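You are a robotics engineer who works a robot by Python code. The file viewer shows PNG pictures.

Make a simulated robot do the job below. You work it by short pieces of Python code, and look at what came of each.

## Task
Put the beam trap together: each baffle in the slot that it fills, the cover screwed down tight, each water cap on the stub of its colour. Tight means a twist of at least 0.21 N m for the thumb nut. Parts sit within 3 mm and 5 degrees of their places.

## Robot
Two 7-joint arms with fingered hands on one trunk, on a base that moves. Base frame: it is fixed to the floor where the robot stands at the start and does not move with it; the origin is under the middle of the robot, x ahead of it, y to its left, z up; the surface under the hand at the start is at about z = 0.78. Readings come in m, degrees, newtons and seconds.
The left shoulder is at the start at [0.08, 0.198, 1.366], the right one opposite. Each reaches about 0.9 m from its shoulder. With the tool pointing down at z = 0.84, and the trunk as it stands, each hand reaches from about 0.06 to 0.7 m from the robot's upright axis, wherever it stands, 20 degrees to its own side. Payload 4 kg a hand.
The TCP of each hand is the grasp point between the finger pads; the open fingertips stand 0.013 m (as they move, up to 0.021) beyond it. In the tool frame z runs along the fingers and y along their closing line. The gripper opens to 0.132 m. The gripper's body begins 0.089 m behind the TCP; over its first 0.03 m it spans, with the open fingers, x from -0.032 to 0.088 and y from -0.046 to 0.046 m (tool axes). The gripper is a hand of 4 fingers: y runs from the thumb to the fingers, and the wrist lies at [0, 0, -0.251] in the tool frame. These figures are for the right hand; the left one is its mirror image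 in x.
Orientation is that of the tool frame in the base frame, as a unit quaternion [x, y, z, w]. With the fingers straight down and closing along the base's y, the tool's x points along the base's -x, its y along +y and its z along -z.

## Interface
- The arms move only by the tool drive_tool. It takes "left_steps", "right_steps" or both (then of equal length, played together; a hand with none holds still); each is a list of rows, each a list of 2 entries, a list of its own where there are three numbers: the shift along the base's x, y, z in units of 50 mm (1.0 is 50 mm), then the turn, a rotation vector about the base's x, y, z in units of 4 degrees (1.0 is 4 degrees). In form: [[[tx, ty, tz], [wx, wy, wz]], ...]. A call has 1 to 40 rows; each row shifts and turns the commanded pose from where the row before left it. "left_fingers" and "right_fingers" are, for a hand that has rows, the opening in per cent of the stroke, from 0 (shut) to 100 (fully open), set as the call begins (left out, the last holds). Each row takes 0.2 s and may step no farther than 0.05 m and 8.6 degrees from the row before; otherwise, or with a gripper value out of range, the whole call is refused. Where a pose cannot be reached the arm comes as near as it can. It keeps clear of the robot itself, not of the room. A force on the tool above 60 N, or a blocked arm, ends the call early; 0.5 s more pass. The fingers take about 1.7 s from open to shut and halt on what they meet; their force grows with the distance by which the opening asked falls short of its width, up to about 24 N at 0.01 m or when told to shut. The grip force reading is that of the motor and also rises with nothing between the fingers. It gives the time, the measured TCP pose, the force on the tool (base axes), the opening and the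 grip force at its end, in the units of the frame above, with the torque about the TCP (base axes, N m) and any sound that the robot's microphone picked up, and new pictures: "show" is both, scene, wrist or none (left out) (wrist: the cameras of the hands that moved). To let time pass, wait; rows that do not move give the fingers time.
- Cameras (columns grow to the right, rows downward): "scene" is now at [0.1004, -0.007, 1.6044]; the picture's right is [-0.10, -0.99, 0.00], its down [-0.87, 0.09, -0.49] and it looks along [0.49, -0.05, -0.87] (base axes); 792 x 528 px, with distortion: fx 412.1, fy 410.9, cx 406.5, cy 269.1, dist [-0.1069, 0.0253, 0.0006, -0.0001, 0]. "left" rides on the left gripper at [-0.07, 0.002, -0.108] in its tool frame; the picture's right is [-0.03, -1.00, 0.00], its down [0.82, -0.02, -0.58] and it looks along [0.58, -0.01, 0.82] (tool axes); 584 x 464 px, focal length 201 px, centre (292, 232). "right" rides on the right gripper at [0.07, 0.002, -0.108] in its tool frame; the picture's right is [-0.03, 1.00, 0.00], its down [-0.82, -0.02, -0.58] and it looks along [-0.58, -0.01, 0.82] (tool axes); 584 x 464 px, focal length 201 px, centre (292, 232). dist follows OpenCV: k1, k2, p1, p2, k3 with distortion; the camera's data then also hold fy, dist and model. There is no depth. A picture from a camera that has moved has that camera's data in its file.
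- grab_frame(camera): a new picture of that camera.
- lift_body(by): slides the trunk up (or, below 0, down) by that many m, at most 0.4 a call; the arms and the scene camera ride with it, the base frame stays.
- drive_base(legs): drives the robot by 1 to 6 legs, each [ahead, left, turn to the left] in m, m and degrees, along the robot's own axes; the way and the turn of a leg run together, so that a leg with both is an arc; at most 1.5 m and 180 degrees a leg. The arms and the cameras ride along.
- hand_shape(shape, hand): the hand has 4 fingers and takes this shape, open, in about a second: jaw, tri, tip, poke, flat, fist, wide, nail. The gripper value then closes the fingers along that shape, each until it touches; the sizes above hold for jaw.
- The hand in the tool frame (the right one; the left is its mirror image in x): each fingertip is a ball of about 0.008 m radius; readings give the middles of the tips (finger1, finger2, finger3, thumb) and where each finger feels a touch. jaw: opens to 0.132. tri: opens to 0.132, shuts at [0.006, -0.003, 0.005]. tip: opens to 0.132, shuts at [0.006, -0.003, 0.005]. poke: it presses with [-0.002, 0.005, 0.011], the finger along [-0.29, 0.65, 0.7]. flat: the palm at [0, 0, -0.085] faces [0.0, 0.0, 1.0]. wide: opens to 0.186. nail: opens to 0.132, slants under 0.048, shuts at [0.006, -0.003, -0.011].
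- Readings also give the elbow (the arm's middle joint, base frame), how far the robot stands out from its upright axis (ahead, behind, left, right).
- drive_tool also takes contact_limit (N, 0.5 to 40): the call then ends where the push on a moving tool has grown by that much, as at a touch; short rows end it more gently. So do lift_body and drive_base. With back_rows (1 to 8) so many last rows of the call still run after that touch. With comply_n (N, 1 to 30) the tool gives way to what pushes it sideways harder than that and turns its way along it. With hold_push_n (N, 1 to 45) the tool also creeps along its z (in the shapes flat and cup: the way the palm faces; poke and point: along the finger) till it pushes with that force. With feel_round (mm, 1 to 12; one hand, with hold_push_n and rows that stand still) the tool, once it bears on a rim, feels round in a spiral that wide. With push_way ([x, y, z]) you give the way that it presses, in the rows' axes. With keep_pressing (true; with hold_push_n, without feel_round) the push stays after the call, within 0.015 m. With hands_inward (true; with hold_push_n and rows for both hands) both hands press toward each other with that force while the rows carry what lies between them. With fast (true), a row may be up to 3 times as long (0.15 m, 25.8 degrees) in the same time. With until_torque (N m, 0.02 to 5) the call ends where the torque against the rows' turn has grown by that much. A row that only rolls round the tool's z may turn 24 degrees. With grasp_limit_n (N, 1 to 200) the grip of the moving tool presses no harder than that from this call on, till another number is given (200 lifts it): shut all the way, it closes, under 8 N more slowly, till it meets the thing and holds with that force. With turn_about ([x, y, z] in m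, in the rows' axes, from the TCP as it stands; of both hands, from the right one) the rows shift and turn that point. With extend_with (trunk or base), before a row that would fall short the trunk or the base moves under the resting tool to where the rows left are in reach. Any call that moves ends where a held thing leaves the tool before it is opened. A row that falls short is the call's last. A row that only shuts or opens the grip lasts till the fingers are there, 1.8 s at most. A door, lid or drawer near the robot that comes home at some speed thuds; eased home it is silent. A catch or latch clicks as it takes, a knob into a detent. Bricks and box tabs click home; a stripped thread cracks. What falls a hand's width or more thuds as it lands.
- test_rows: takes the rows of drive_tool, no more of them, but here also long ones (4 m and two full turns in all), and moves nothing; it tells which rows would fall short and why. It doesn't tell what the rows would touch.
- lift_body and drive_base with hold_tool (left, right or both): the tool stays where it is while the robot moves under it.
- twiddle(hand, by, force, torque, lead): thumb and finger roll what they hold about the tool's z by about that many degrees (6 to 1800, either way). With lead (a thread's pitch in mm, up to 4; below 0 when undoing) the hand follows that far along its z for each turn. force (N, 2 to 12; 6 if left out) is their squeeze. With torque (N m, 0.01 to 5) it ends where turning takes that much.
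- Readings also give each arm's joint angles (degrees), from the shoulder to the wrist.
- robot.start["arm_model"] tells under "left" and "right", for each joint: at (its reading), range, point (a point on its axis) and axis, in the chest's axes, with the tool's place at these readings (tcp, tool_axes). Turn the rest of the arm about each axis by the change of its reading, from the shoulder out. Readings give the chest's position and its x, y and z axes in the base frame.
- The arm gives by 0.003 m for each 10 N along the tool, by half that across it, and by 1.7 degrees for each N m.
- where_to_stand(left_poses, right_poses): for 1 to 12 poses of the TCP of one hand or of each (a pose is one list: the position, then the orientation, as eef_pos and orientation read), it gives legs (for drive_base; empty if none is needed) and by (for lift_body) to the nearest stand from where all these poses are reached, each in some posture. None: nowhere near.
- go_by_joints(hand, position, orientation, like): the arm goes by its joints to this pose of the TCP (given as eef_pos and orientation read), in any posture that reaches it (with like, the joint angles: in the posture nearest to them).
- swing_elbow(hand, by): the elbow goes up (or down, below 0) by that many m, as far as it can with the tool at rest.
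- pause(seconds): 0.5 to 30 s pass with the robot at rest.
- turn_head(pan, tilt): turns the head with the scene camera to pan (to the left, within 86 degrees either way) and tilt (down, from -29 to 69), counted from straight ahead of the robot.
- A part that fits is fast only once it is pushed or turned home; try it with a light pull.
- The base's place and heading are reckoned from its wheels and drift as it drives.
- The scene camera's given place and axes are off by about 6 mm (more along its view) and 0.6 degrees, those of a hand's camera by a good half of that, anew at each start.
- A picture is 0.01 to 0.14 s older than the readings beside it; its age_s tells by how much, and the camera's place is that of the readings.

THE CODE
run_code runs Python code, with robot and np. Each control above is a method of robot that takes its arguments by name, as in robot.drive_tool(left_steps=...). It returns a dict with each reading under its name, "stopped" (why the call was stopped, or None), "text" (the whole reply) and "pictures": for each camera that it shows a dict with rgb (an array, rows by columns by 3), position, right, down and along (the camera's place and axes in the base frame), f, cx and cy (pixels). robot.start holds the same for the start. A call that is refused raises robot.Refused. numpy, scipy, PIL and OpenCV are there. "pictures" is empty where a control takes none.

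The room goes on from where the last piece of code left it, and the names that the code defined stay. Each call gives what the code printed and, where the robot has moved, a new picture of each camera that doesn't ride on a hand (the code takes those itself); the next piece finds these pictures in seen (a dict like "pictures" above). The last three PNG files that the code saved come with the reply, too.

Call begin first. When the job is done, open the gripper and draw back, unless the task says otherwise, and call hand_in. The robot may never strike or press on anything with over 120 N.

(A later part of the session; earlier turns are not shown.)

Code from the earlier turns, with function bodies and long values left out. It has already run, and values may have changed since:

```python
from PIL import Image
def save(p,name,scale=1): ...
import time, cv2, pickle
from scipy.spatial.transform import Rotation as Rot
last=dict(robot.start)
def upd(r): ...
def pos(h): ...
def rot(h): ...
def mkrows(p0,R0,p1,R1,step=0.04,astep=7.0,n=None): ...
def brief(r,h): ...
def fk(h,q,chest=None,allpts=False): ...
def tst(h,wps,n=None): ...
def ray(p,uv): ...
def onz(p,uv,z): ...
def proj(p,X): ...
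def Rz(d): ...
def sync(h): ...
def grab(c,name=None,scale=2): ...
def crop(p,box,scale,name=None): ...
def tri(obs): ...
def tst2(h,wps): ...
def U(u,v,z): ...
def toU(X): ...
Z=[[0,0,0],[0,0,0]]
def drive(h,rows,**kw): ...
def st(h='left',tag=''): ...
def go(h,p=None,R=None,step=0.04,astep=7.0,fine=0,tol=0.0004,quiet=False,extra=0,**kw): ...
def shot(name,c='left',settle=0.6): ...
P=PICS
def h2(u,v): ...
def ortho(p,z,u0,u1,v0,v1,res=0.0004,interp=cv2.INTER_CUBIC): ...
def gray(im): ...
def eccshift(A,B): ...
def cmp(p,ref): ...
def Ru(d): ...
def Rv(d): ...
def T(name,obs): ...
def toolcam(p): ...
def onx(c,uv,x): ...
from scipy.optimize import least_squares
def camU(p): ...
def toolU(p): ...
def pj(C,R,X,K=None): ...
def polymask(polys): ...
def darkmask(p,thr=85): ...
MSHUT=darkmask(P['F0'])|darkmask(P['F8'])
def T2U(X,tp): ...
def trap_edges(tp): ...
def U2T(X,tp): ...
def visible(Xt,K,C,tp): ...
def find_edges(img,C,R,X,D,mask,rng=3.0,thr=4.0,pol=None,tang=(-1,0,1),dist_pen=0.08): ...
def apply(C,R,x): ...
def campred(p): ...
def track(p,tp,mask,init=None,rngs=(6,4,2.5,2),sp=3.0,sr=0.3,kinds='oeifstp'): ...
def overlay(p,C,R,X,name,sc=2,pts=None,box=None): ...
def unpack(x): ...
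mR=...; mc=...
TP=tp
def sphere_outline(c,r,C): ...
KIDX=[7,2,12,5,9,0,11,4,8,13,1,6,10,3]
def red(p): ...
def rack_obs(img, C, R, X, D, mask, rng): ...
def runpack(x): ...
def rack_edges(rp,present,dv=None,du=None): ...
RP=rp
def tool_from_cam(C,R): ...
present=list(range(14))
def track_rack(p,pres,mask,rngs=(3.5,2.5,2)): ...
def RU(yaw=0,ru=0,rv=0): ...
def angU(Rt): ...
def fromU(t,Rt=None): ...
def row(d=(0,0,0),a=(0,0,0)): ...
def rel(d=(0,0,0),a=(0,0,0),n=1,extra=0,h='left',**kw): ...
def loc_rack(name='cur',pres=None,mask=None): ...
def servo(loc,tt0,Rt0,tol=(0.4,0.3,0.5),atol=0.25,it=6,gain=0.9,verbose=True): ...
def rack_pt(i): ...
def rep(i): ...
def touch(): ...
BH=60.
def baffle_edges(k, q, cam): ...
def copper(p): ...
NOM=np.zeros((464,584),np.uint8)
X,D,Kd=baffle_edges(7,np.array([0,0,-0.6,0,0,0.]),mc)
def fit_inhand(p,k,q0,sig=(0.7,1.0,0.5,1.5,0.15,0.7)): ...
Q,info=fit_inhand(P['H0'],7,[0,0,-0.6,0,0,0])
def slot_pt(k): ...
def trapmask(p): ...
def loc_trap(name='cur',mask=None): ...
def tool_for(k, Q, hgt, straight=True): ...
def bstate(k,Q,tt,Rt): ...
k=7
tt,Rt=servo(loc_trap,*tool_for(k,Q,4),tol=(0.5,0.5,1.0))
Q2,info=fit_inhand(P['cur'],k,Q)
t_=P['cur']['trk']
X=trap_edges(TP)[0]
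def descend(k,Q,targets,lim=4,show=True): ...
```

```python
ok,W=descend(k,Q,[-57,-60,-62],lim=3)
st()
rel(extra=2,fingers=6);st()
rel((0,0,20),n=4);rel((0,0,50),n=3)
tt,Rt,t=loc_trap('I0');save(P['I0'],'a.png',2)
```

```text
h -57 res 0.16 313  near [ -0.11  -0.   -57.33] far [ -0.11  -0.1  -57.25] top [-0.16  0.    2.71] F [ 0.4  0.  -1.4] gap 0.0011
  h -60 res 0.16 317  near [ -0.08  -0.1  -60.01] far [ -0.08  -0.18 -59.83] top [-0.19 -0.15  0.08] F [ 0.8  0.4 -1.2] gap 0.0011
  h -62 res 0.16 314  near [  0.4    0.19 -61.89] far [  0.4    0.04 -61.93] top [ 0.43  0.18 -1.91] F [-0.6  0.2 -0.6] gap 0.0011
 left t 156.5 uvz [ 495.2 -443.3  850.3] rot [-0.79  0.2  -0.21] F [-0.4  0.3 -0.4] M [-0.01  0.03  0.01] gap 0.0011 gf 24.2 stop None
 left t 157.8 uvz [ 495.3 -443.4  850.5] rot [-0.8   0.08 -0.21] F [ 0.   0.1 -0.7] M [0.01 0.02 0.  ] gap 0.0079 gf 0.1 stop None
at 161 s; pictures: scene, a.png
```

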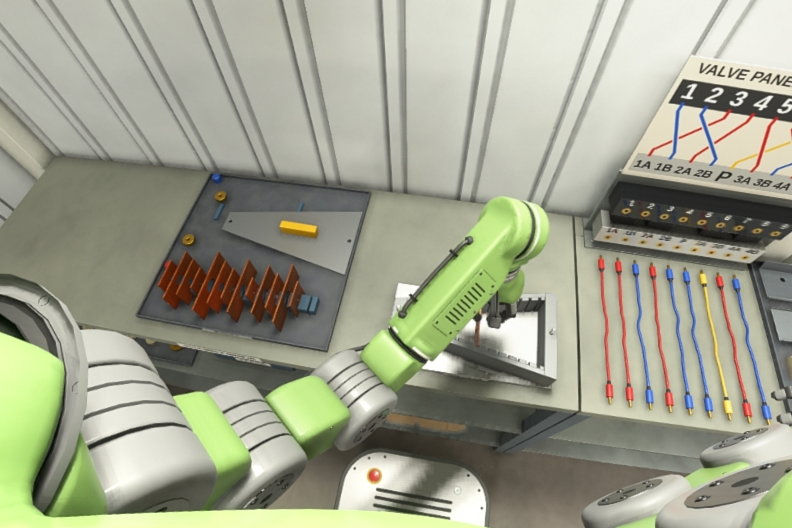

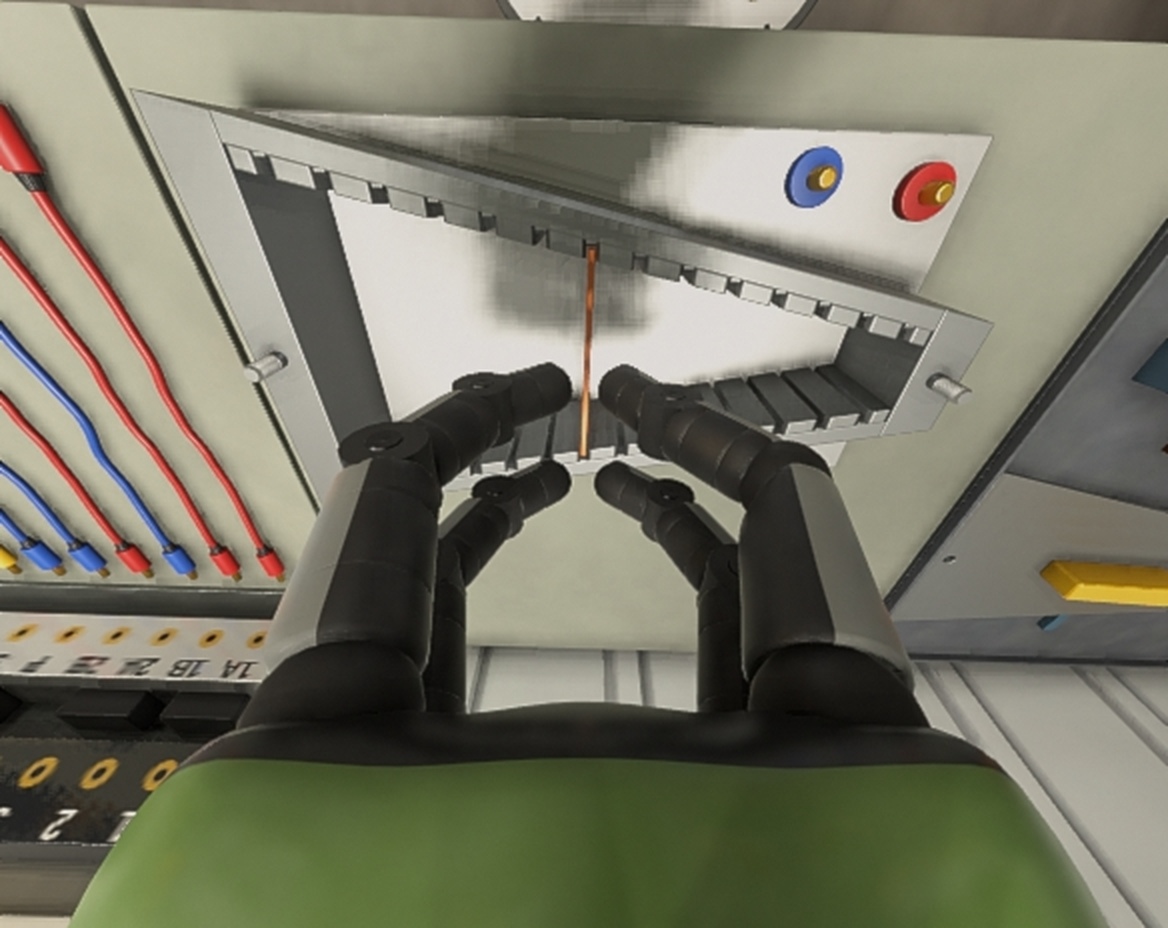

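```python
placed=[7]
def mF(): return toU(last.get('left_mean force',last['left_wrist_force']))
def pick(i):
    k=KIDX[i];R0=RU(RP['yaw']);c=rack_pt(i)
    off=-1.5 if (i+1) in present else 0
    if abs(last['left_finger_gap']-0.0079)>0.0015: drive('left',[Z],fingers=6)
    go('left',*fromU(c+[0,0,75],R0),quiet=True)
    go('left',*fromU(c+[0,off,24],R0),step=0.015,quiet=True)
    tt,Rt=servo(loc_rack,c+[0,off,18],R0,tol=(0.8,0.6,1.5),atol=0.2,verbose=False)
    print(' hover',np.round(tt-c,2),np.round(angU(Rt),2))
    for hz in(10,3,-0.5):
        e=c+[0,off,hz]-tt;e[:2]*=0.7
        r=rel(e,n=max(1,int(abs(e[2])/2.5)),contact_limit=3)
        tt,Rt,t=loc_rack();print('  down',np.round(tt-c,2),'F',np.round(mF(),1),'res',round(t['res'],2),r['stopped'])
        if r['stopped']: return None
    if (tt-c)[2]>0.5:
        rel((0,0,-0.8),contact_limit=3);tt,Rt,t=loc_rack();print('  down',np.round(tt-c,2),'F',np.round(mF(),1))
    e=c-tt;rel((e[0]*0.5,e[1]*0.7,0),extra=2,fingers=0)
    tt,Rt,t=loc_rack();print('  shut',np.round(tt-c,2),np.round(angU(Rt),2),'F',np.round(mF(),1),'gf',last['left_gripper_force'],'gap',last['left_finger_gap'])
    q0=np.r_[Rt.T@(c-tt),Rot.from_matrix(Rt.T@R0).as_rotvec(degrees=True)]
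    r=rel((0,0,10),n=4,contact_limit=8)
    if r['stopped']: print('STOP',r['stopped']);return None
    rel((0,0,25),n=5);rel((0,0,70),n=4)
    present.remove(i)
    go('left',*fromU([497,-200,950],RU(-0.5)),step=0.025,quiet=True)
    p=shot('H%d'%i);Q,info=fit_inhand(p,k,q0);print(' weight',np.round(mF(),2),'q0',np.round(q0,2),'Q',np.round(Q,2),info)
    return Q
def relh(k):
    if k in(0,1,13): return -46.5
    if k==2: return -48.5
    if (k-1) in placed or (k+1) in placed or k==3: return -52
    return -61.3
def place(k,Q):
    go('left',*fromU(*tool_for(k,Q,35)),step=0.025,quiet=True)
    go('left',*fromU(*tool_for(k,Q,9)),step=0.01,quiet=True)
    tt,Rt=servo(loc_trap,*tool_for(k,Q,4),tol=(0.5,0.5,1.2),verbose=False)
    Q2,info=fit_inhand(P['cur'],k,Q);print(' Q2',np.round(Q2,2));bstate(k,Q,tt,Rt);P['hov%d'%k]=P['cur']
    if abs(Q2-Q).max()>1.0: print('moved in hand');return False
    hr=relh(k);ok,W=descend(k,Q,[h for h in(-3,-12,-24,-36,-46,-55) if h>hr+2]+[hr])
    P['in%d'%k]=P['cur']
    if not ok and W[0,2]>hr+2: return False
    release(k);return True
def release(k):
    rel(extra=2,fingers=6);st()
    rel((0,0,20),n=4);rel((0,0,48),n=3);placed.append(k)
    loc_trap('I%d'%k)
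Q=pick(1)
if Q is not None: crop(P['H1'],(240,100,350,290),5,'a.png')
```

```text
hover [ 0.22 -1.78 18.65] [ 0.13 -0.08 -0.36]
  down [ 2.14 -1.29  9.24] F [-0.1  0.1 -0. ] res 0.15 None
  down [-0.38 -1.58  2.95] F [0.  0.  0.1] res 0.16 None
  down [-0.54 -1.77 -0.49] F [ 0.4 -0.8  2.1] res 0.14 None
  shut [-0.06 -0.43 -0.81] [ 0.24 -0.11 -0.37] F [-0.   0.3 -0. ] gf 23.9 gap 0.0007
 weight [-0.01 -0.01 -0.96] q0 [ 0.06 -0.43 -0.8  -0.24 -0.11  0.08] Q [ 0.94  1.09 -0.86  1.16 -0.09 -0.13] {'l': (14, -0.51), 'f': (3, 0.06), 'n': (0, None), 'v': (16, -0.37), 'b': (1, 0.08)}
at 181 s; pictures: scene, a.png
```

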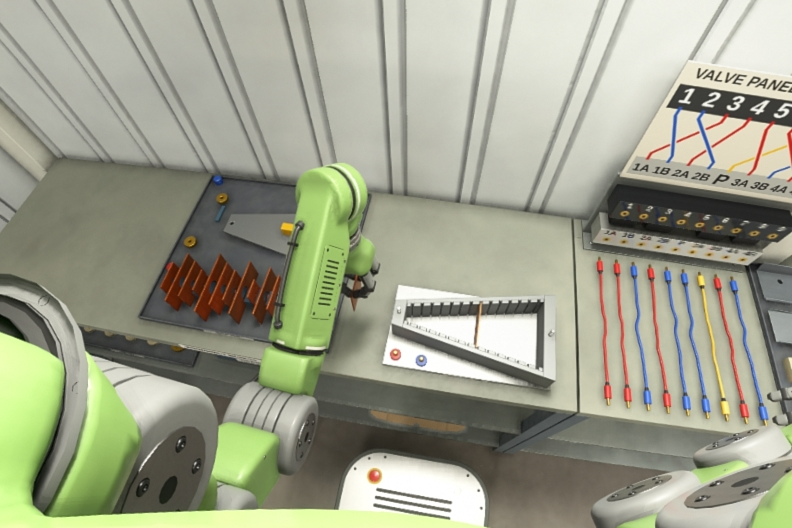

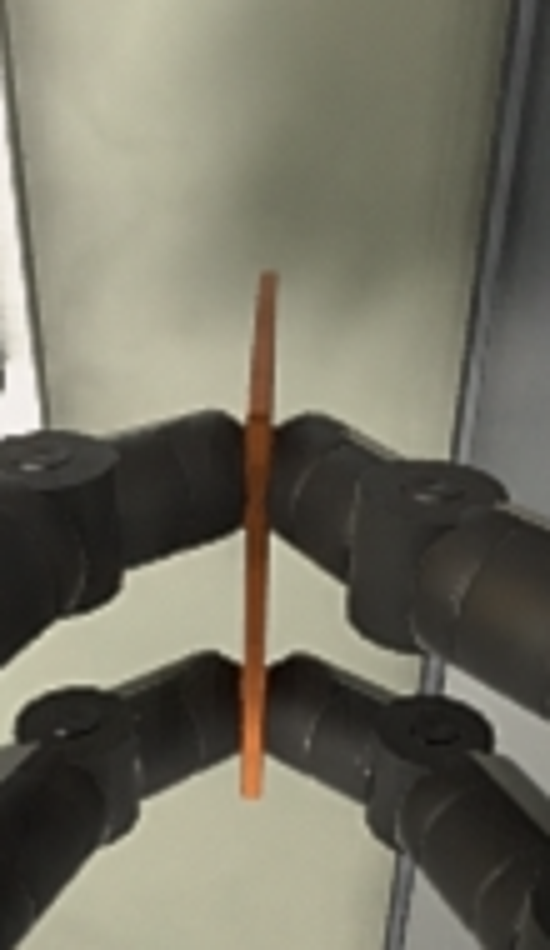

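```python
ok=place(2,Q);print(ok)
def sheet(ims,name,cols=2):
    ims=[np.asarray(i) for i in ims]
    while len(ims)%cols: ims.append(np.zeros_like(ims[0]))
    Image.fromarray(np.vstack([np.hstack(ims[j:j+cols]) for j in range(0,len(ims),cols)])).save(name)
sheet([crop(P[n],(0,30,584,310),1.3) for n in('hov2','in2','cur' if not ok else 'I2')],'a.png')
```

```text
Q2 [ 1.39  1.02 -0.56  1.2  -0.14 -0.27]
  near [-0.    0.31  5.23] far [-0.    0.36  5.1 ] top [ 0.13  0.45 65.16] F [-0.2 -0.3 -0.6] gap 0.0007
  h -3 res 0.21 292  near [-0.74  0.69 -2.39] far [-0.74  0.74 -2.55] top [-0.58  0.85 57.53] F [-0.3 -0.2 -1. ] gap 0.0007
  h -12 res 0.21 278  near [ -0.22   0.25 -12.34] far [ -0.22   0.25 -12.46] top [-0.1   0.38 47.6 ] F [ 0.4 -0.3 -0.8] gap 0.0004
  h -24 res 0.18 254  near [ -0.25  -0.66 -22.66] far [ -0.25  -0.67 -22.77] top [-0.15 -0.55 37.29] F [ 0.5  0.3 -1.2] gap 0.0006
  h -36 res 0.21 235  near [ -0.05   0.21 -38.29] far [ -0.05   0.2  -38.5 ] top [ 0.16  0.39 21.6 ] F [-0.  -0.4 -0.9] gap 0.0006
  h -46 res 0.19 223  near [ -0.31   0.48 -43.84] far [ -0.31   0.42 -43.99] top [-0.16  0.66 16.09] F [ 0.8 -1.8 -0.1] gap 0.0006
  h -48.5 res 0.2 217  near [  0.04   0.19 -48.98] far [  0.04   0.12 -49.04] top [ 0.1   0.28 10.99] F [ 3.3 -0.4  0.8] gap 0.0006
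 left t 197.1 uvz [ 495.4 -344.8  864.1] rot [-1.39 -0.09 -0.66] F [ 3.2 -3.   0.2] M [-0.01 -0.02  0.04] gap 0.0084 gf 0.1 stop None
True
at 200 s; pictures: scene, a.png
```

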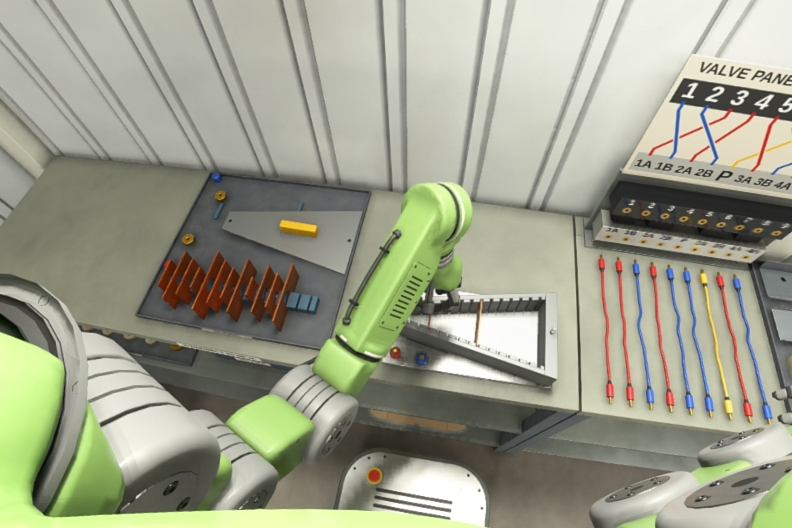

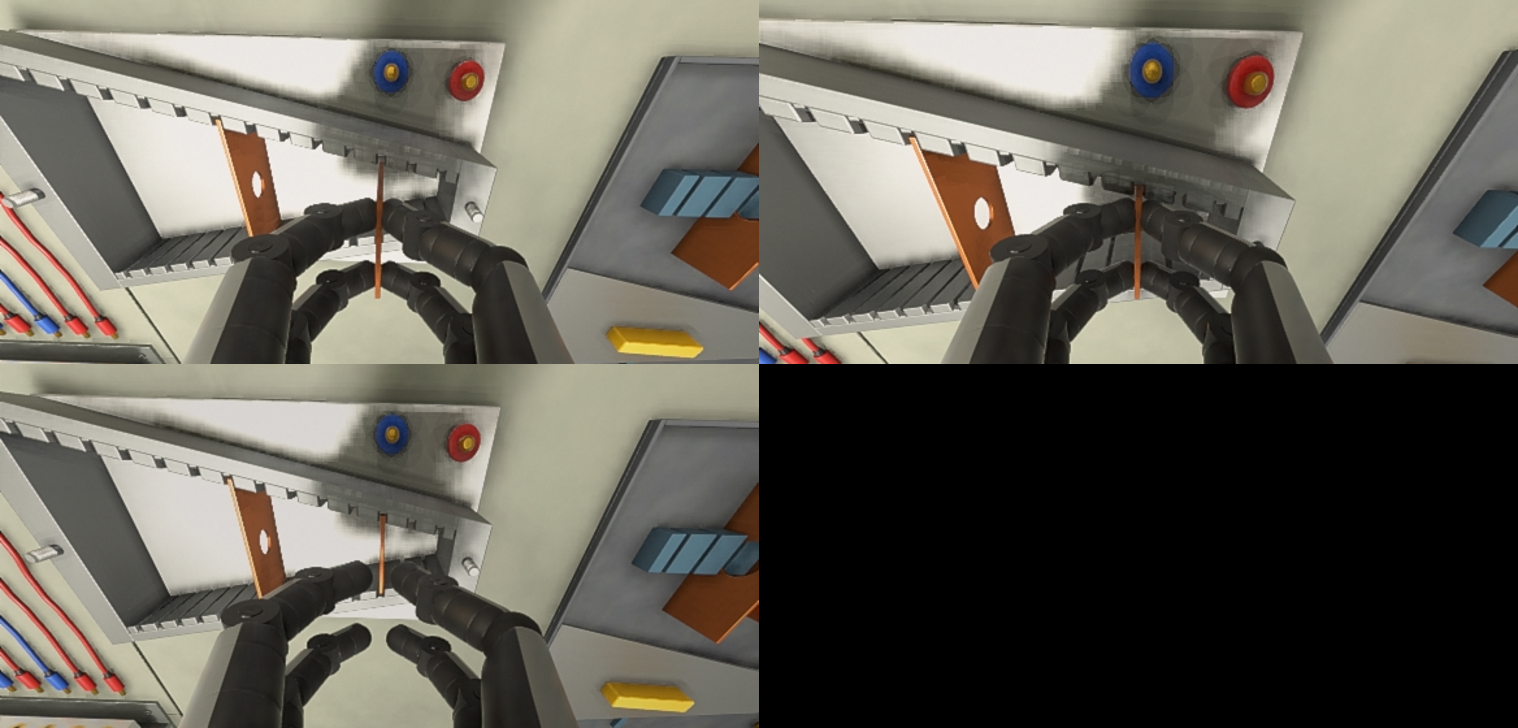

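```python
def relh(k):
    if k in(0,1): return -45
    if k==13: return -46.5
    if k==3: return -49
    if (k-1) in placed or (k+1) in placed or k==4: return -52
    return -61.3
Q=pick(2)
if Q is not None:
    X,D,Kd=baffle_edges(12,Q,mc);p=P['H2']
    sheet([overlay(p,mc,mR,X,None,6,box=(260,70,330,310)),crop(p,(260,70,330,310),6)],'a.png')
```

```text
hover [-0.39 -1.71 18.42] [-0.35  0.06 -0.69]
  down [-0.31 -1.8  10.14] F [-0.   0.3 -0.2] res 0.17 None
  down [-0.4  -2.01  2.96] F [ 0.   0.2 -0.1] res 0.19 None
  down [ 0.21 -2.57 -0.46] F [ 0.2 -0.3  0.6] res 0.22 None
  shut [-0.26  0.05 -0.83] [-0.13 -0.17 -0.76] F [ 0.3 -0.1  2.6] gf 24.0 gap 0.0
 weight [-0.08 -0.08 -2.21] q0 [ 0.27  0.04 -0.83  0.13 -0.17 -0.3 ] Q [ 0.24  0.84 -1.17 -0.08 -0.07  0.51] {'l': (56, -0.36), 'f': (3, 0.2), 'n': (1, 0.16), 'v': (0, None), 'b': (0, None)}
at 223 s; pictures: scene, a.png
```

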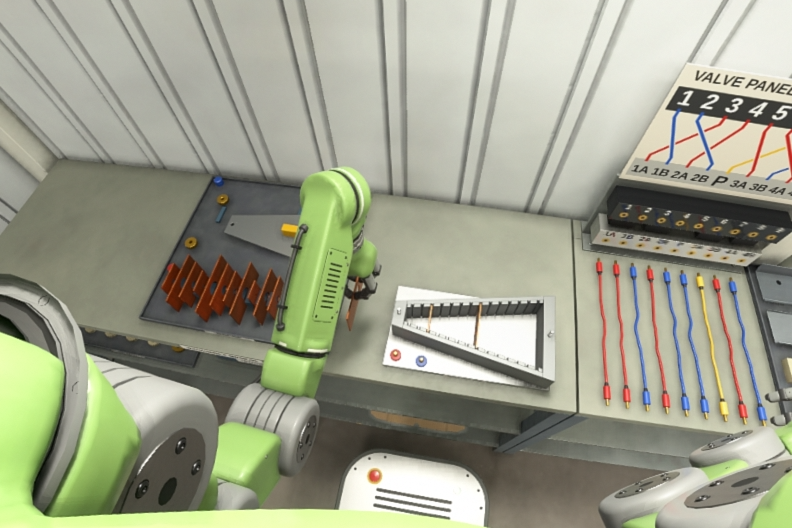

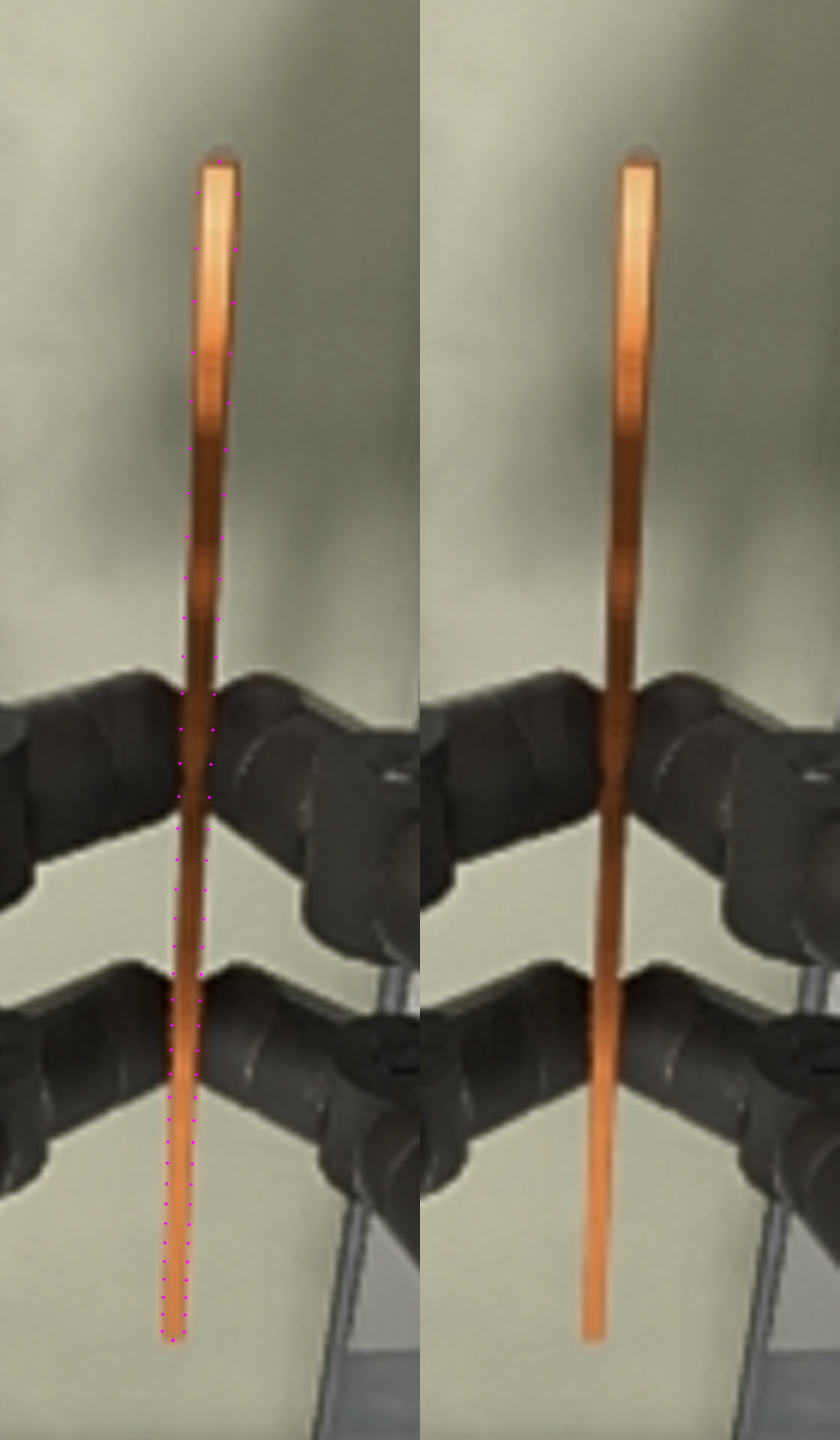

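```python
Q[3]=1.1
X=np.array([[-70,0,60.]])@Rot.from_rotvec(Q[3:],degrees=True).as_matrix().T+Q[:3];print((pj(mc,mR,X)[0]+.5-[260,70])*6)
ok=place(12,Q);print(ok)
sheet([crop(P[n],(0,30,584,310),1.3) for n in('hov12','cur')],'a.png')
```

```text
[[219.7407 144.5513]]
 Q2 [ 0.2   0.67 -0.85  1.13 -0.03  0.08]
  near [-0.28  0.62  4.35] far [-0.28  0.37  4.65] top [-0.41  0.38 64.5 ] F [-0.  -0.1 -2.1] gap 0.0
  h -3 res 0.21 249  near [ 0.22  0.42 -2.85] far [ 0.22  0.22 -2.37] top [ 0.01  0.19 57.39] F [ 0.2  0.  -1.6] gap 0.0
  h -12 res 0.26 234  near [  0.47   0.57 -12.1 ] far [  0.47   1.21 -11.81] top [ 0.35  0.84 48.04] F [ 0.2 -0.5 -2.4] gap 0.0
  h -24 res 0.23 223  near [  0.86   0.09 -23.83] far [  0.85   0.81 -23.95] top [ 0.91  0.33 36.11] F [-2.4 -0.3 -1.3] gap 0.0
  h -36 res 0.31 219  near [  0.87  -0.82 -35.85] far [  0.87  -0.28 -35.99] top [ 0.93 -0.77 24.08] F [-3.5  2.2 -0.6] gap 0.0001
  h -46 res 0.3 207  near [ -0.52  -0.35 -45.85] far [ -0.52   0.2  -45.62] top [-0.62 -0.29 14.26] F [ 0.4  0.9 -2. ] gap 0.0001
  h -55 res 0.3 198  near [  0.59  -0.28 -55.05] far [  0.59   0.24 -54.71] top [ 0.45 -0.18  5.12] F [ 0.5  0.3 -2.3] gap 0.0001
  h -61.3 res 0.27 190  near [  0.69  -0.34 -61.3 ] far [  0.69   0.32 -61.01] top [ 0.57 -0.19 -1.16] F [-0.4  0.8 -1.2] gap 0.0001
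 left t 244.3 uvz [ 494.  -545.4  850. ] rot [-1.05 -0.12  0.26] F [-0.8  0.4  0.5] M [-0.02 -0.01 -0.02] gap 0.0077 gf 0.1 stop None
True
at 247 s; pictures: scene, a.png
```

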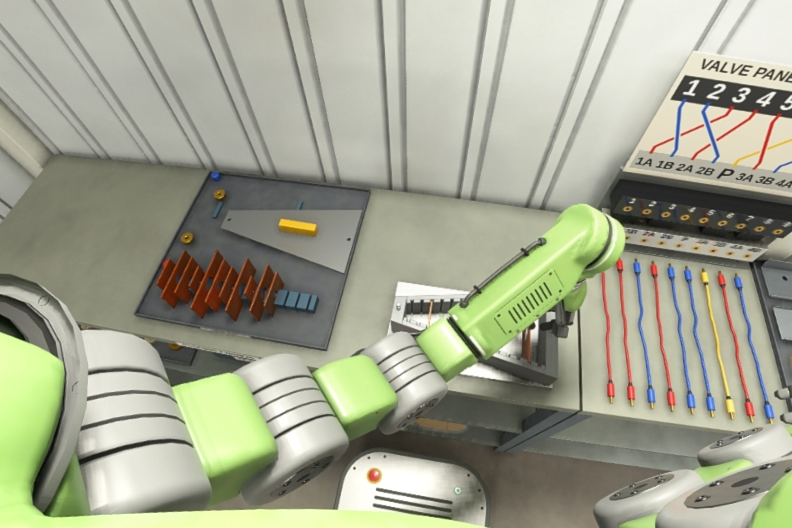

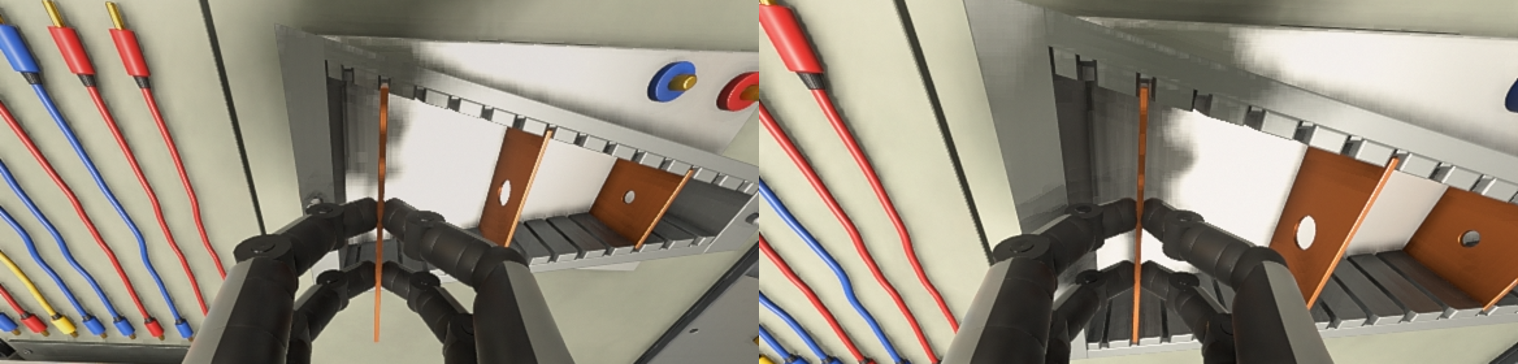

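```python
def cycle(i):
    k=KIDX[i];print('=== rack',i,'slot',k)
    global Q
    Q=pick(i)
    if Q is None: return False
    w=-mF()[2]
    if abs(w-0.0155*(44+8*k))>0.6 or abs(Q[0])>2 or abs(Q[2]+0.7)>1.5: print('odd grasp');return False
    if k>=11: Q[3]=1.1
    return place(k,Q)
for i in(3,4):
    ok=cycle(i)
    if not ok: break
print(ok,placed);save(P['I%d'%KIDX[i]] if ok else P['cur'],'a.png',1.5)
```

```text
=== rack 3 slot 5
 hover [-0.45 -1.41 17.15] [-0.08  0.07 -0.3 ]
  down [ 0.01 -2.1  10.12] F [-0.3 -0.   0.2] res 0.17 None
  down [ 0.6  -1.43  2.89] F [ 0.1  0.2 -0.1] res 0.18 None
  down [ 0.46 -1.47  0.21] F [ 0.6 -0.8  1.7] res 0.18 None
  shut [ 0.85 -0.23  0.41] [-0.06  0.07 -0.29] F [-0.1 -0.1  0. ] gf 24.3 gap 0.0007
 weight [ 0.31  0.05 -1.34] q0 [-0.85 -0.23  0.41  0.06  0.07  0.16] Q [ 0.69  0.16 -0.34  0.87  0.18  0.07] {'l': (26, -0.48), 'f': (3, 0.34), 'n': (1, 0.26), 'v': (16, -0.29), 'b': (1, 0.06)}
 Q2 [ 0.67  0.17 -0.62  1.05  0.22  0.01]
  near [-0.41 -0.28  4.5 ] far [-0.41 -0.2   4.5 ] top [-0.4  -0.03 64.5 ] F [-0.3 -0.2 -0.8] gap 0.0007
  h -3 res 0.17 287  near [-0.08 -0.57 -2.92] far [-0.08 -0.46 -2.83] top [-0.14 -0.38 57.12] F [-0.3  0.2 -1.2] gap 0.0007
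  h -12 res 0.18 268  near [ -0.12  -0.9  -11.87] far [ -0.12  -0.75 -11.87] top [-0.12 -0.59 48.13] F [ 0.2  0.4 -1.3] gap 0.0007
  h -24 res 0.17 263  near [ -0.09  -0.76 -24.75] far [ -0.09  -0.59 -24.7 ] top [-0.13 -0.42 35.28] F [ 0.6 -0.4 -1.1] gap 0.0007
  h -36 res 0.18 262  near [ -0.08   0.   -35.74] far [ -0.08   0.2  -35.69] top [-0.12  0.33 24.29] F [ 1.5 -0.2 -0.8] gap 0.0007
  h -46 res 0.16 252  near [ -0.22   0.26 -46.61] far [ -0.22   0.4  -46.63] top [-0.21  0.58 13.38] F [-0.2 -0.7 -1.3] gap 0.0001
  h -55 res 0.18 239  near [ -0.24   0.27 -54.64] far [ -0.24   0.42 -54.71] top [-0.19  0.62  5.33] F [ 1.6  0.2 -1.6] gap 0.0001
  h -61.3 res 0.19 229  near [ -0.1   -0.02 -61.74] far [ -0.1    0.14 -61.71] top [-0.13  0.32 -1.73] F [ 0.9 -0.2 -1.2] gap 0.0001
 left t 291.5 uvz [ 493.6 -405.4  851.2] rot [-1.14  0.12 -0.32] F [-1.2  0.1 -0.9] M [0.   0.02 0.  ] gap 0.0086 gf 0.1 stop None
=== rack 4 slot 9
 hover [ 0.26 -1.24 19.26] [ 0.04  0.2  -0.38]
  down [-0.63 -1.49 10.29] F [-0.1  0.1  0.2] res 0.2 None
  down [ 0.61 -2.08  2.15] F [-0.1 -0.  -0.1] res 0.18 None
  down [ 0.21 -1.36  0.57] F [-0.2 -0.1  0. ] res 0.17 None
  down [ 0.33 -1.24 -0.39] F [-0.2 -0.6  1. ]
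  shut [ 0.12  0.13 -1.27] [ 0.08  0.31 -0.39] F [0.2 0.4 0.1] gf 23.8 gap 0.0003
 weight [ 0.04  0.24 -1.93] q0 [-0.12  0.12 -1.27 -0.08  0.31  0.07] Q [ 0.56  1.14 -0.82  1.1   0.41 -0.73] {'l': (44, -0.45), 'f': (3, 0.02), 'n': (1, 1.4), 'v': (16, -0.39), 'b': (1, -0.02)}
 Q2 [ 0.25  1.1  -0.97  1.37  0.52 -0.65]
  near [ 0.   -0.19  3.99] far [ 0.   -0.27  3.77] top [ 0.11 -0.04 63.88] F [ 0.1 -0.1 -1.6] gap 0.0003
  h -3 res 0.18 284  near [ 0.47 -0.65 -3.41] far [ 0.47 -0.79 -3.61] top [ 0.58 -0.63 56.49] F [-0.   0.2 -1.7] gap 0.0003
  h -12 res 0.18 283  near [  0.34  -0.93 -11.48] far [  0.34  -0.88 -11.57] top [ 0.39 -0.78 48.47] F [ 0.   0.2 -1.6] gap 0.0003
  h -24 res 0.17 282  near [ -0.47  -0.07 -23.2 ] far [ -0.47  -0.11 -23.26] top [-0.43  0.1  36.77] F [ 0.1  0.3 -2. ] gap 0.0003
  h -36 res 0.38 267  near [  0.22  -0.22 -36.78] far [  0.22   0.03 -36.94] top [ 0.3  -0.11 23.14] F [ 0.1  1.5 -1.6] gap 0.0003
  h -46 res 0.2 241  near [  0.1   -0.21 -45.12] far [  0.1   -0.21 -45.28] top [ 0.18 -0.01 14.8 ] F [-0.4 -0.1 -1.4] gap 0.0003
  h -55 res 0.2 232  near [  0.76  -0.48 -55.13] far [  0.76  -0.39 -55.3 ] top [ 0.85 -0.3   4.78] F [-0.2  0.8 -1.8] gap 0.0003
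  h -61.3 res 0.2 228  near [  0.08   0.14 -60.6 ] far [  0.08   0.36 -60.62] top [ 0.1   0.45 -0.61] F [ 3.  -0.8 -0.7] gap 0.0003
 left t 335.4 uvz [ 493.8 -483.1  851.7] rot [-1.22  0.47 -1.25] F [ 0.3 -0.6  0.3] M [ 0.03  0.   -0.05] gap 0.0081 gf 0.0 stop None
True [7, 2, 12, 5, 9]
at 338 s; pictures: scene, a.png
```

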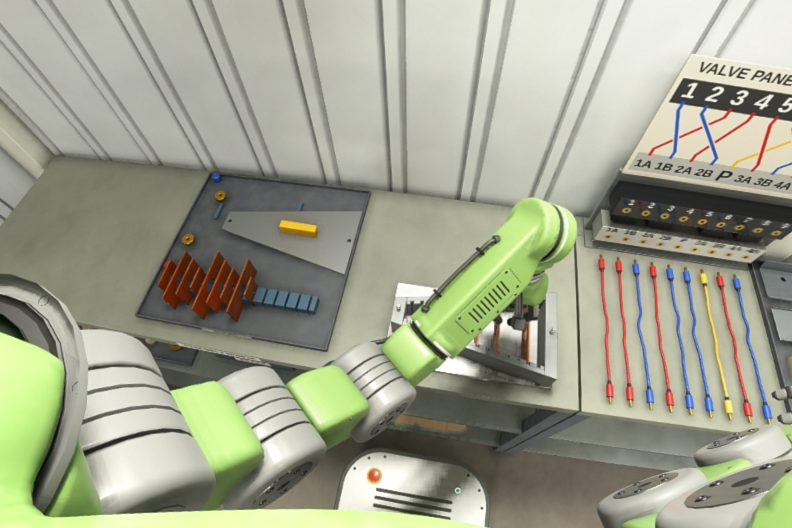

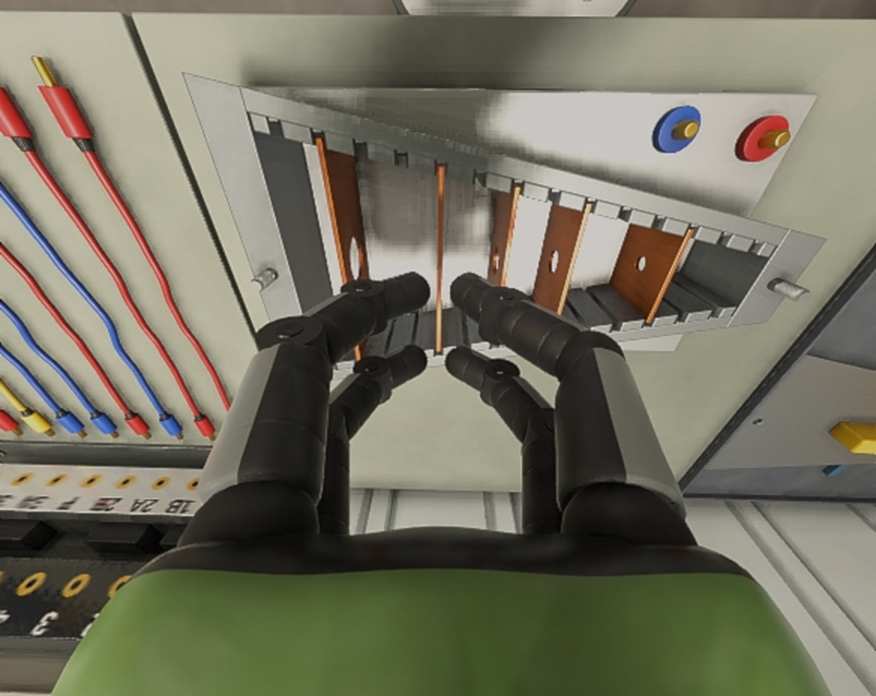

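```python
_fit=fit_inhand
def fit_inhand(p,k,q0,sig=(0.15,1.0,0.3,1.5,0.1,0.7)): return _fit(p,k,q0,sig)
ok=cycle(5)
print(ok,placed);sheet([crop(P[n],(0,30,584,310),1.3) for n in('H5','hov0','in0','cur') if n in P],'a.png')
```

```text
=== rack 5 slot 0
 hover [ 0.03 -1.52 18.73] [-0.25 -0.01 -0.78]
  down [-0.11 -2.67  9.91] F [ 0.1  0.2 -0.4] res 0.14 None
  down [ 0.16 -1.97  3.12] F [ 0.4  0.1 -0.2] res 0.16 None
  down [-0.21 -1.78 -0.13] F [ 0.5 -0.5  1.7] res 0.17 None
  shut [-0.94 -0.5   0.36] [-0.31 -0.04 -0.81] F [ 0.2 -0.1  0.2] gf 24.2 gap 0.0012
 weight [-0.03 -0.13 -0.57] q0 [ 0.93 -0.52  0.36  0.31 -0.04 -0.35] Q [ 1.08  0.34 -0.04  0.2   0.01 -0.4 ] {'l': (10, -0.58), 'f': (3, 0.85), 'n': (1, 0.61), 'v': (16, -0.42), 'b': (1, -1.5)}
 Q2 [ 1.25  0.51 -0.4   0.56  0.06 -0.59]
  near [ 0.06 -0.09  4.54] far [0.06 0.06 4.47] top [ 0.16 -0.05 64.51] F [-0.  -0.4 -0.6] gap 0.0015
  h -3 res 0.24 192  near [ 1.04  0.68 -3.62] far [ 1.04  0.84 -3.63] top [ 1.07  0.78 56.38] F [ 0.1 -0.3 -0.6] gap 0.0018
  h -12 res 0.25 185  near [  0.43   0.33 -11.44] far [  0.43   0.48 -11.5 ] top [ 0.51  0.43 48.53] F [-0.1 -0.3 -0.9] gap 0.0018
  h -24 res 0.23 169  near [ -0.08  -0.22 -25.19] far [ -0.08  -0.07 -25.14] top [-0.15 -0.17 34.84] F [ 0.3 -0.5 -0.5] gap 0.0018
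  h -36 res 0.24 150  near [ -0.01  -0.6  -35.97] far [ -0.01  -0.43 -35.92] top [-0.08 -0.54 24.05] F [ 1.4 -0.2 -0.4] gap 0.0018
  h -45 res 0.15 147  near [  0.05  -1.43 -44.04] far [  0.05  -1.24 -43.99] top [-0.02 -1.34 15.99] F [ 0.9  0.4 -0.1] gap 0.0021
 left t 381.6 uvz [ 494.  -306.5  869.1] rot [-0.1   0.13 -0.78] F [0.5 0.3 0.2] M [0.02 0.02 0.02] gap 0.0077 gf 0.0 stop None
True [7, 2, 12, 5, 9, 0]
at 384 s; pictures: scene, a.png
```

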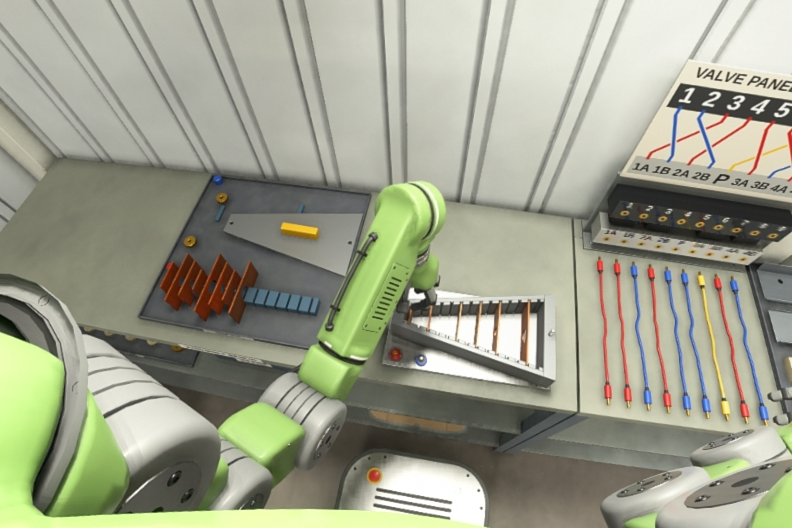

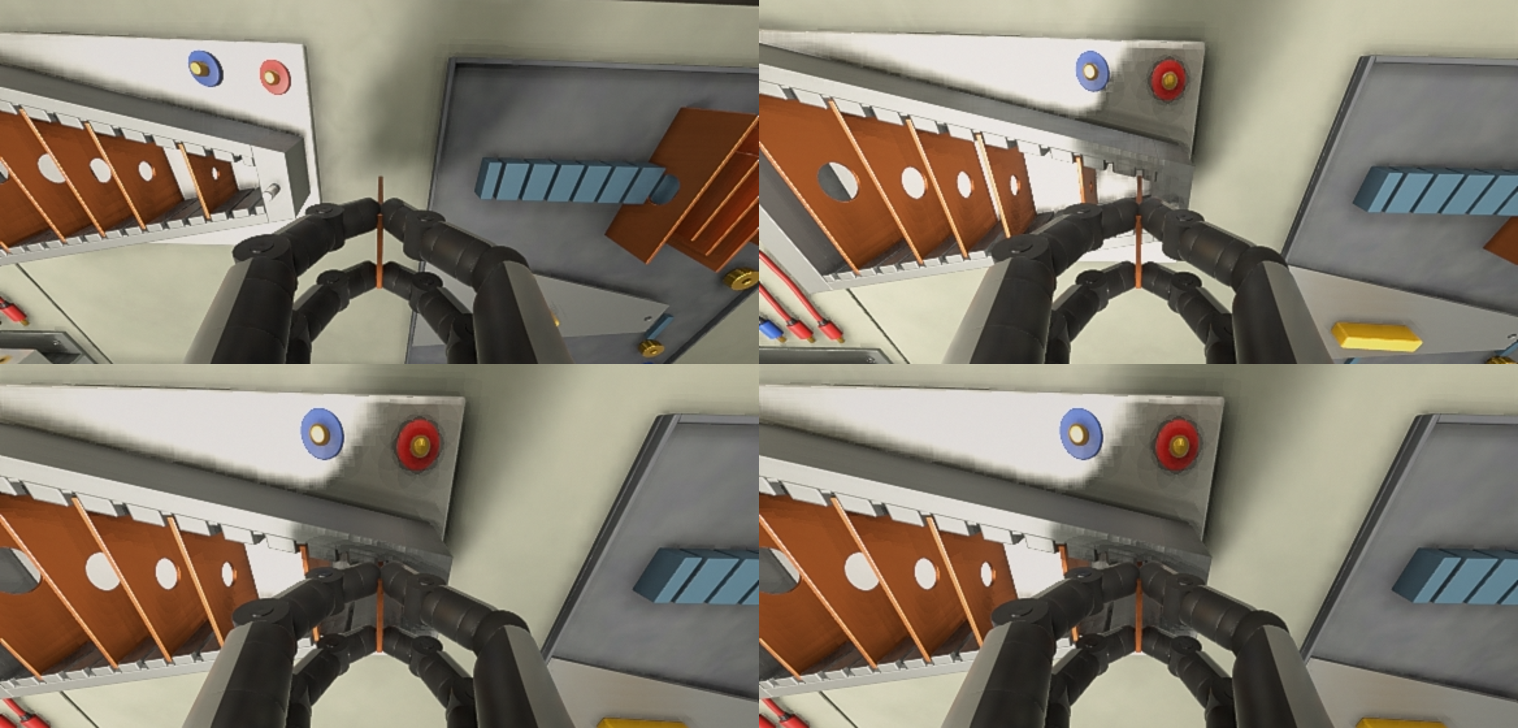

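```python
crop(P['I0'],(150,60,400,260),4,'b.png')
for i in(6,7):
    ok=cycle(i)
    if not ok: break
print(ok,placed);save(P['I%d'%KIDX[i]] if ok else P['cur'],'a.png',1.5)
```

```text
=== rack 6 slot 11
 hover [-0.57 -1.67 17.37] [-0.29  0.21 -0.3 ]
  down [ 0.68 -1.66 10.15] F [-0.2  0.4 -0. ] res 0.16 None
  down [ 0.42 -1.35  3.69] F [-0.2 -0.1  0.1] res 0.19 None
  down [ 0.13 -1.06 -0.14] F [-0.6 -0.4  0.9] res 0.19 None
  shut [-0.04 -0.2  -0.73] [-0.25  0.15 -0.22] F [-0.   0.3  0.2] gf 23.8 gap 0.001
 weight [-0.13 -0.19 -1.89] q0 [ 0.04 -0.2  -0.73  0.25  0.15  0.24] Q [ 0.06  0.37 -1.03 -0.02  0.22  0.58] {'l': (52, -0.38), 'f': (3, 0.39), 'n': (1, 0.25), 'v': (0, None), 'b': (0, None)}
 Q2 [ 0.06  0.29 -1.17  1.01  0.26  0.53]
  near [-0.02  0.37  4.7 ] far [-0.02  0.06  4.34] top [ 0.15  0.35 64.52] F [ 0.1 -0.3 -2.1] gap 0.0011
  h -3 res 0.21 236  near [-0.24  0.07 -2.96] far [-0.24 -0.09 -3.33] top [-0.07 -0.03 56.86] F [-0.5  0.2 -1.9] gap 0.0011
  h -12 res 0.23 234  near [ -0.1   -0.   -11.04] far [ -0.1   -0.06 -11.48] top [ 0.09 -0.03 48.74] F [ 0.   0.4 -1.6] gap 0.0004
  h -24 res 0.24 212  near [  0.1   -0.27 -24.55] far [  0.1   -0.34 -25.05] top [ 0.33 -0.34 35.2 ] F [-1.5  0.7 -1.3] gap 0.0004
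  h -36 res 0.23 202  near [  0.32  -0.31 -36.91] far [  0.32  -0.31 -37.43] top [ 0.56 -0.29 22.83] F [-0.3  0.6 -1.9] gap 0.001
  h -46 res 0.24 191  near [  0.37  -0.39 -44.38] far [  0.37  -0.39 -44.87] top [ 0.6  -0.39 15.37] F [-0.5  0.8 -1.9] gap 0.001
  h -52 res 0.24 189  near [ -0.15   0.08 -52.  ] far [ -0.15   0.02 -52.58] top [0.12 0.08 7.71] F [ 0.1  0.5 -2. ] gap 0.001
 left t 432.2 uvz [ 494.9 -524.1  860.8] rot [-1.12  0.35 -0.09] F [ 0.1 -0.1 -0.1] M [0.02 0.01 0.  ] gap 0.0063 gf 0.1 stop None
=== rack 7 slot 4
 hover [-0.31 -1.62 17.89] [ 0.3  -0.05 -0.23]
  down [ 0.58 -1.84 10.59] F [ 0.  -0.1  0. ] res 0.12 None
  down [ 0.22 -1.07  3.75] F [-0.5  0.1  0.1] res 0.13 None
  down [-0.08 -2.28 -0.58] F [-0.2 -0.3  1.3] res 0.15 None
  shut [ 1.43 -0.73 -0.94] [ 0.42 -0.12 -0.23] F [-0.1 -0.2  0.5] gf 24.6 gap 0.0
 weight [ 0.07 -0.14 -1.22] q0 [-1.43 -0.73 -0.94 -0.42 -0.11  0.23] Q [-1.15  0.66 -1.5   1.49 -0.05 -0.04] {'l': (20, -0.5), 'f': (3, 1.08), 'n': (1, -0.32), 'v': (16, -0.4), 'b': (1, -1.61)}
 Q2 [-0.88  0.77 -1.98  2.12  0.   -0.27]
  near [ 0.08 -0.66  4.01] far [ 0.08 -0.42  4.18] top [-0.06 -0.7  64.1 ] F [ 0.1 -0.2 -1.2] gap 0.0
  h -3 res 0.2 245  near [ 0.26 -0.9  -2.39] far [ 0.26 -0.61 -2.32] top [ 0.21 -0.93 57.64] F [-1.2 -0.  -0.4] gap 0.0
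  h -12 res 0.18 240  near [ -0.32   0.45 -11.69] far [ -0.32   0.69 -11.7 ] top [-0.31  0.41 48.31] F [-1.6 -0.7 -0.8] gap 0.0
  h -24 res 0.18 222  near [ -0.12   0.93 -24.3 ] far [ -0.12   1.23 -24.36] top [-0.08  1.04 35.67] F [-2.8 -1.3 -0. ] gap 0.0
  h -36 res 0.18 202  near [ -0.12  -0.49 -36.02] far [ -0.12  -0.19 -36.08] top [-0.06 -0.47 23.95] F [-2.8  0.  -0.5] gap 0.0
  h -46 res 0.22 186  near [ -0.01  -0.09 -46.05] far [ -0.01   0.24 -46.2 ] top [ 0.12 -0.05 13.87] F [-4.8 -0.  -0.4] gap 0.0
  h -52 res 0.2 184  near [  0.01   0.31 -52.53] far [  0.01   0.6  -52.73] top [0.17 0.32 7.37] F [-4.7  0.2 -0.1] gap 0.0
 left t 485.2 uvz [ 496.2 -384.7  859.3] rot [-1.27  0.02 -0.21] F [0.6 2.9 2.9] M [-0.04 -0.02  0.03] gap 0.0076 gf 0.1 stop None
True [7, 2, 12, 5, 9, 0, 11, 4]
at 488 s; pictures: scene, b.png, a.png
```

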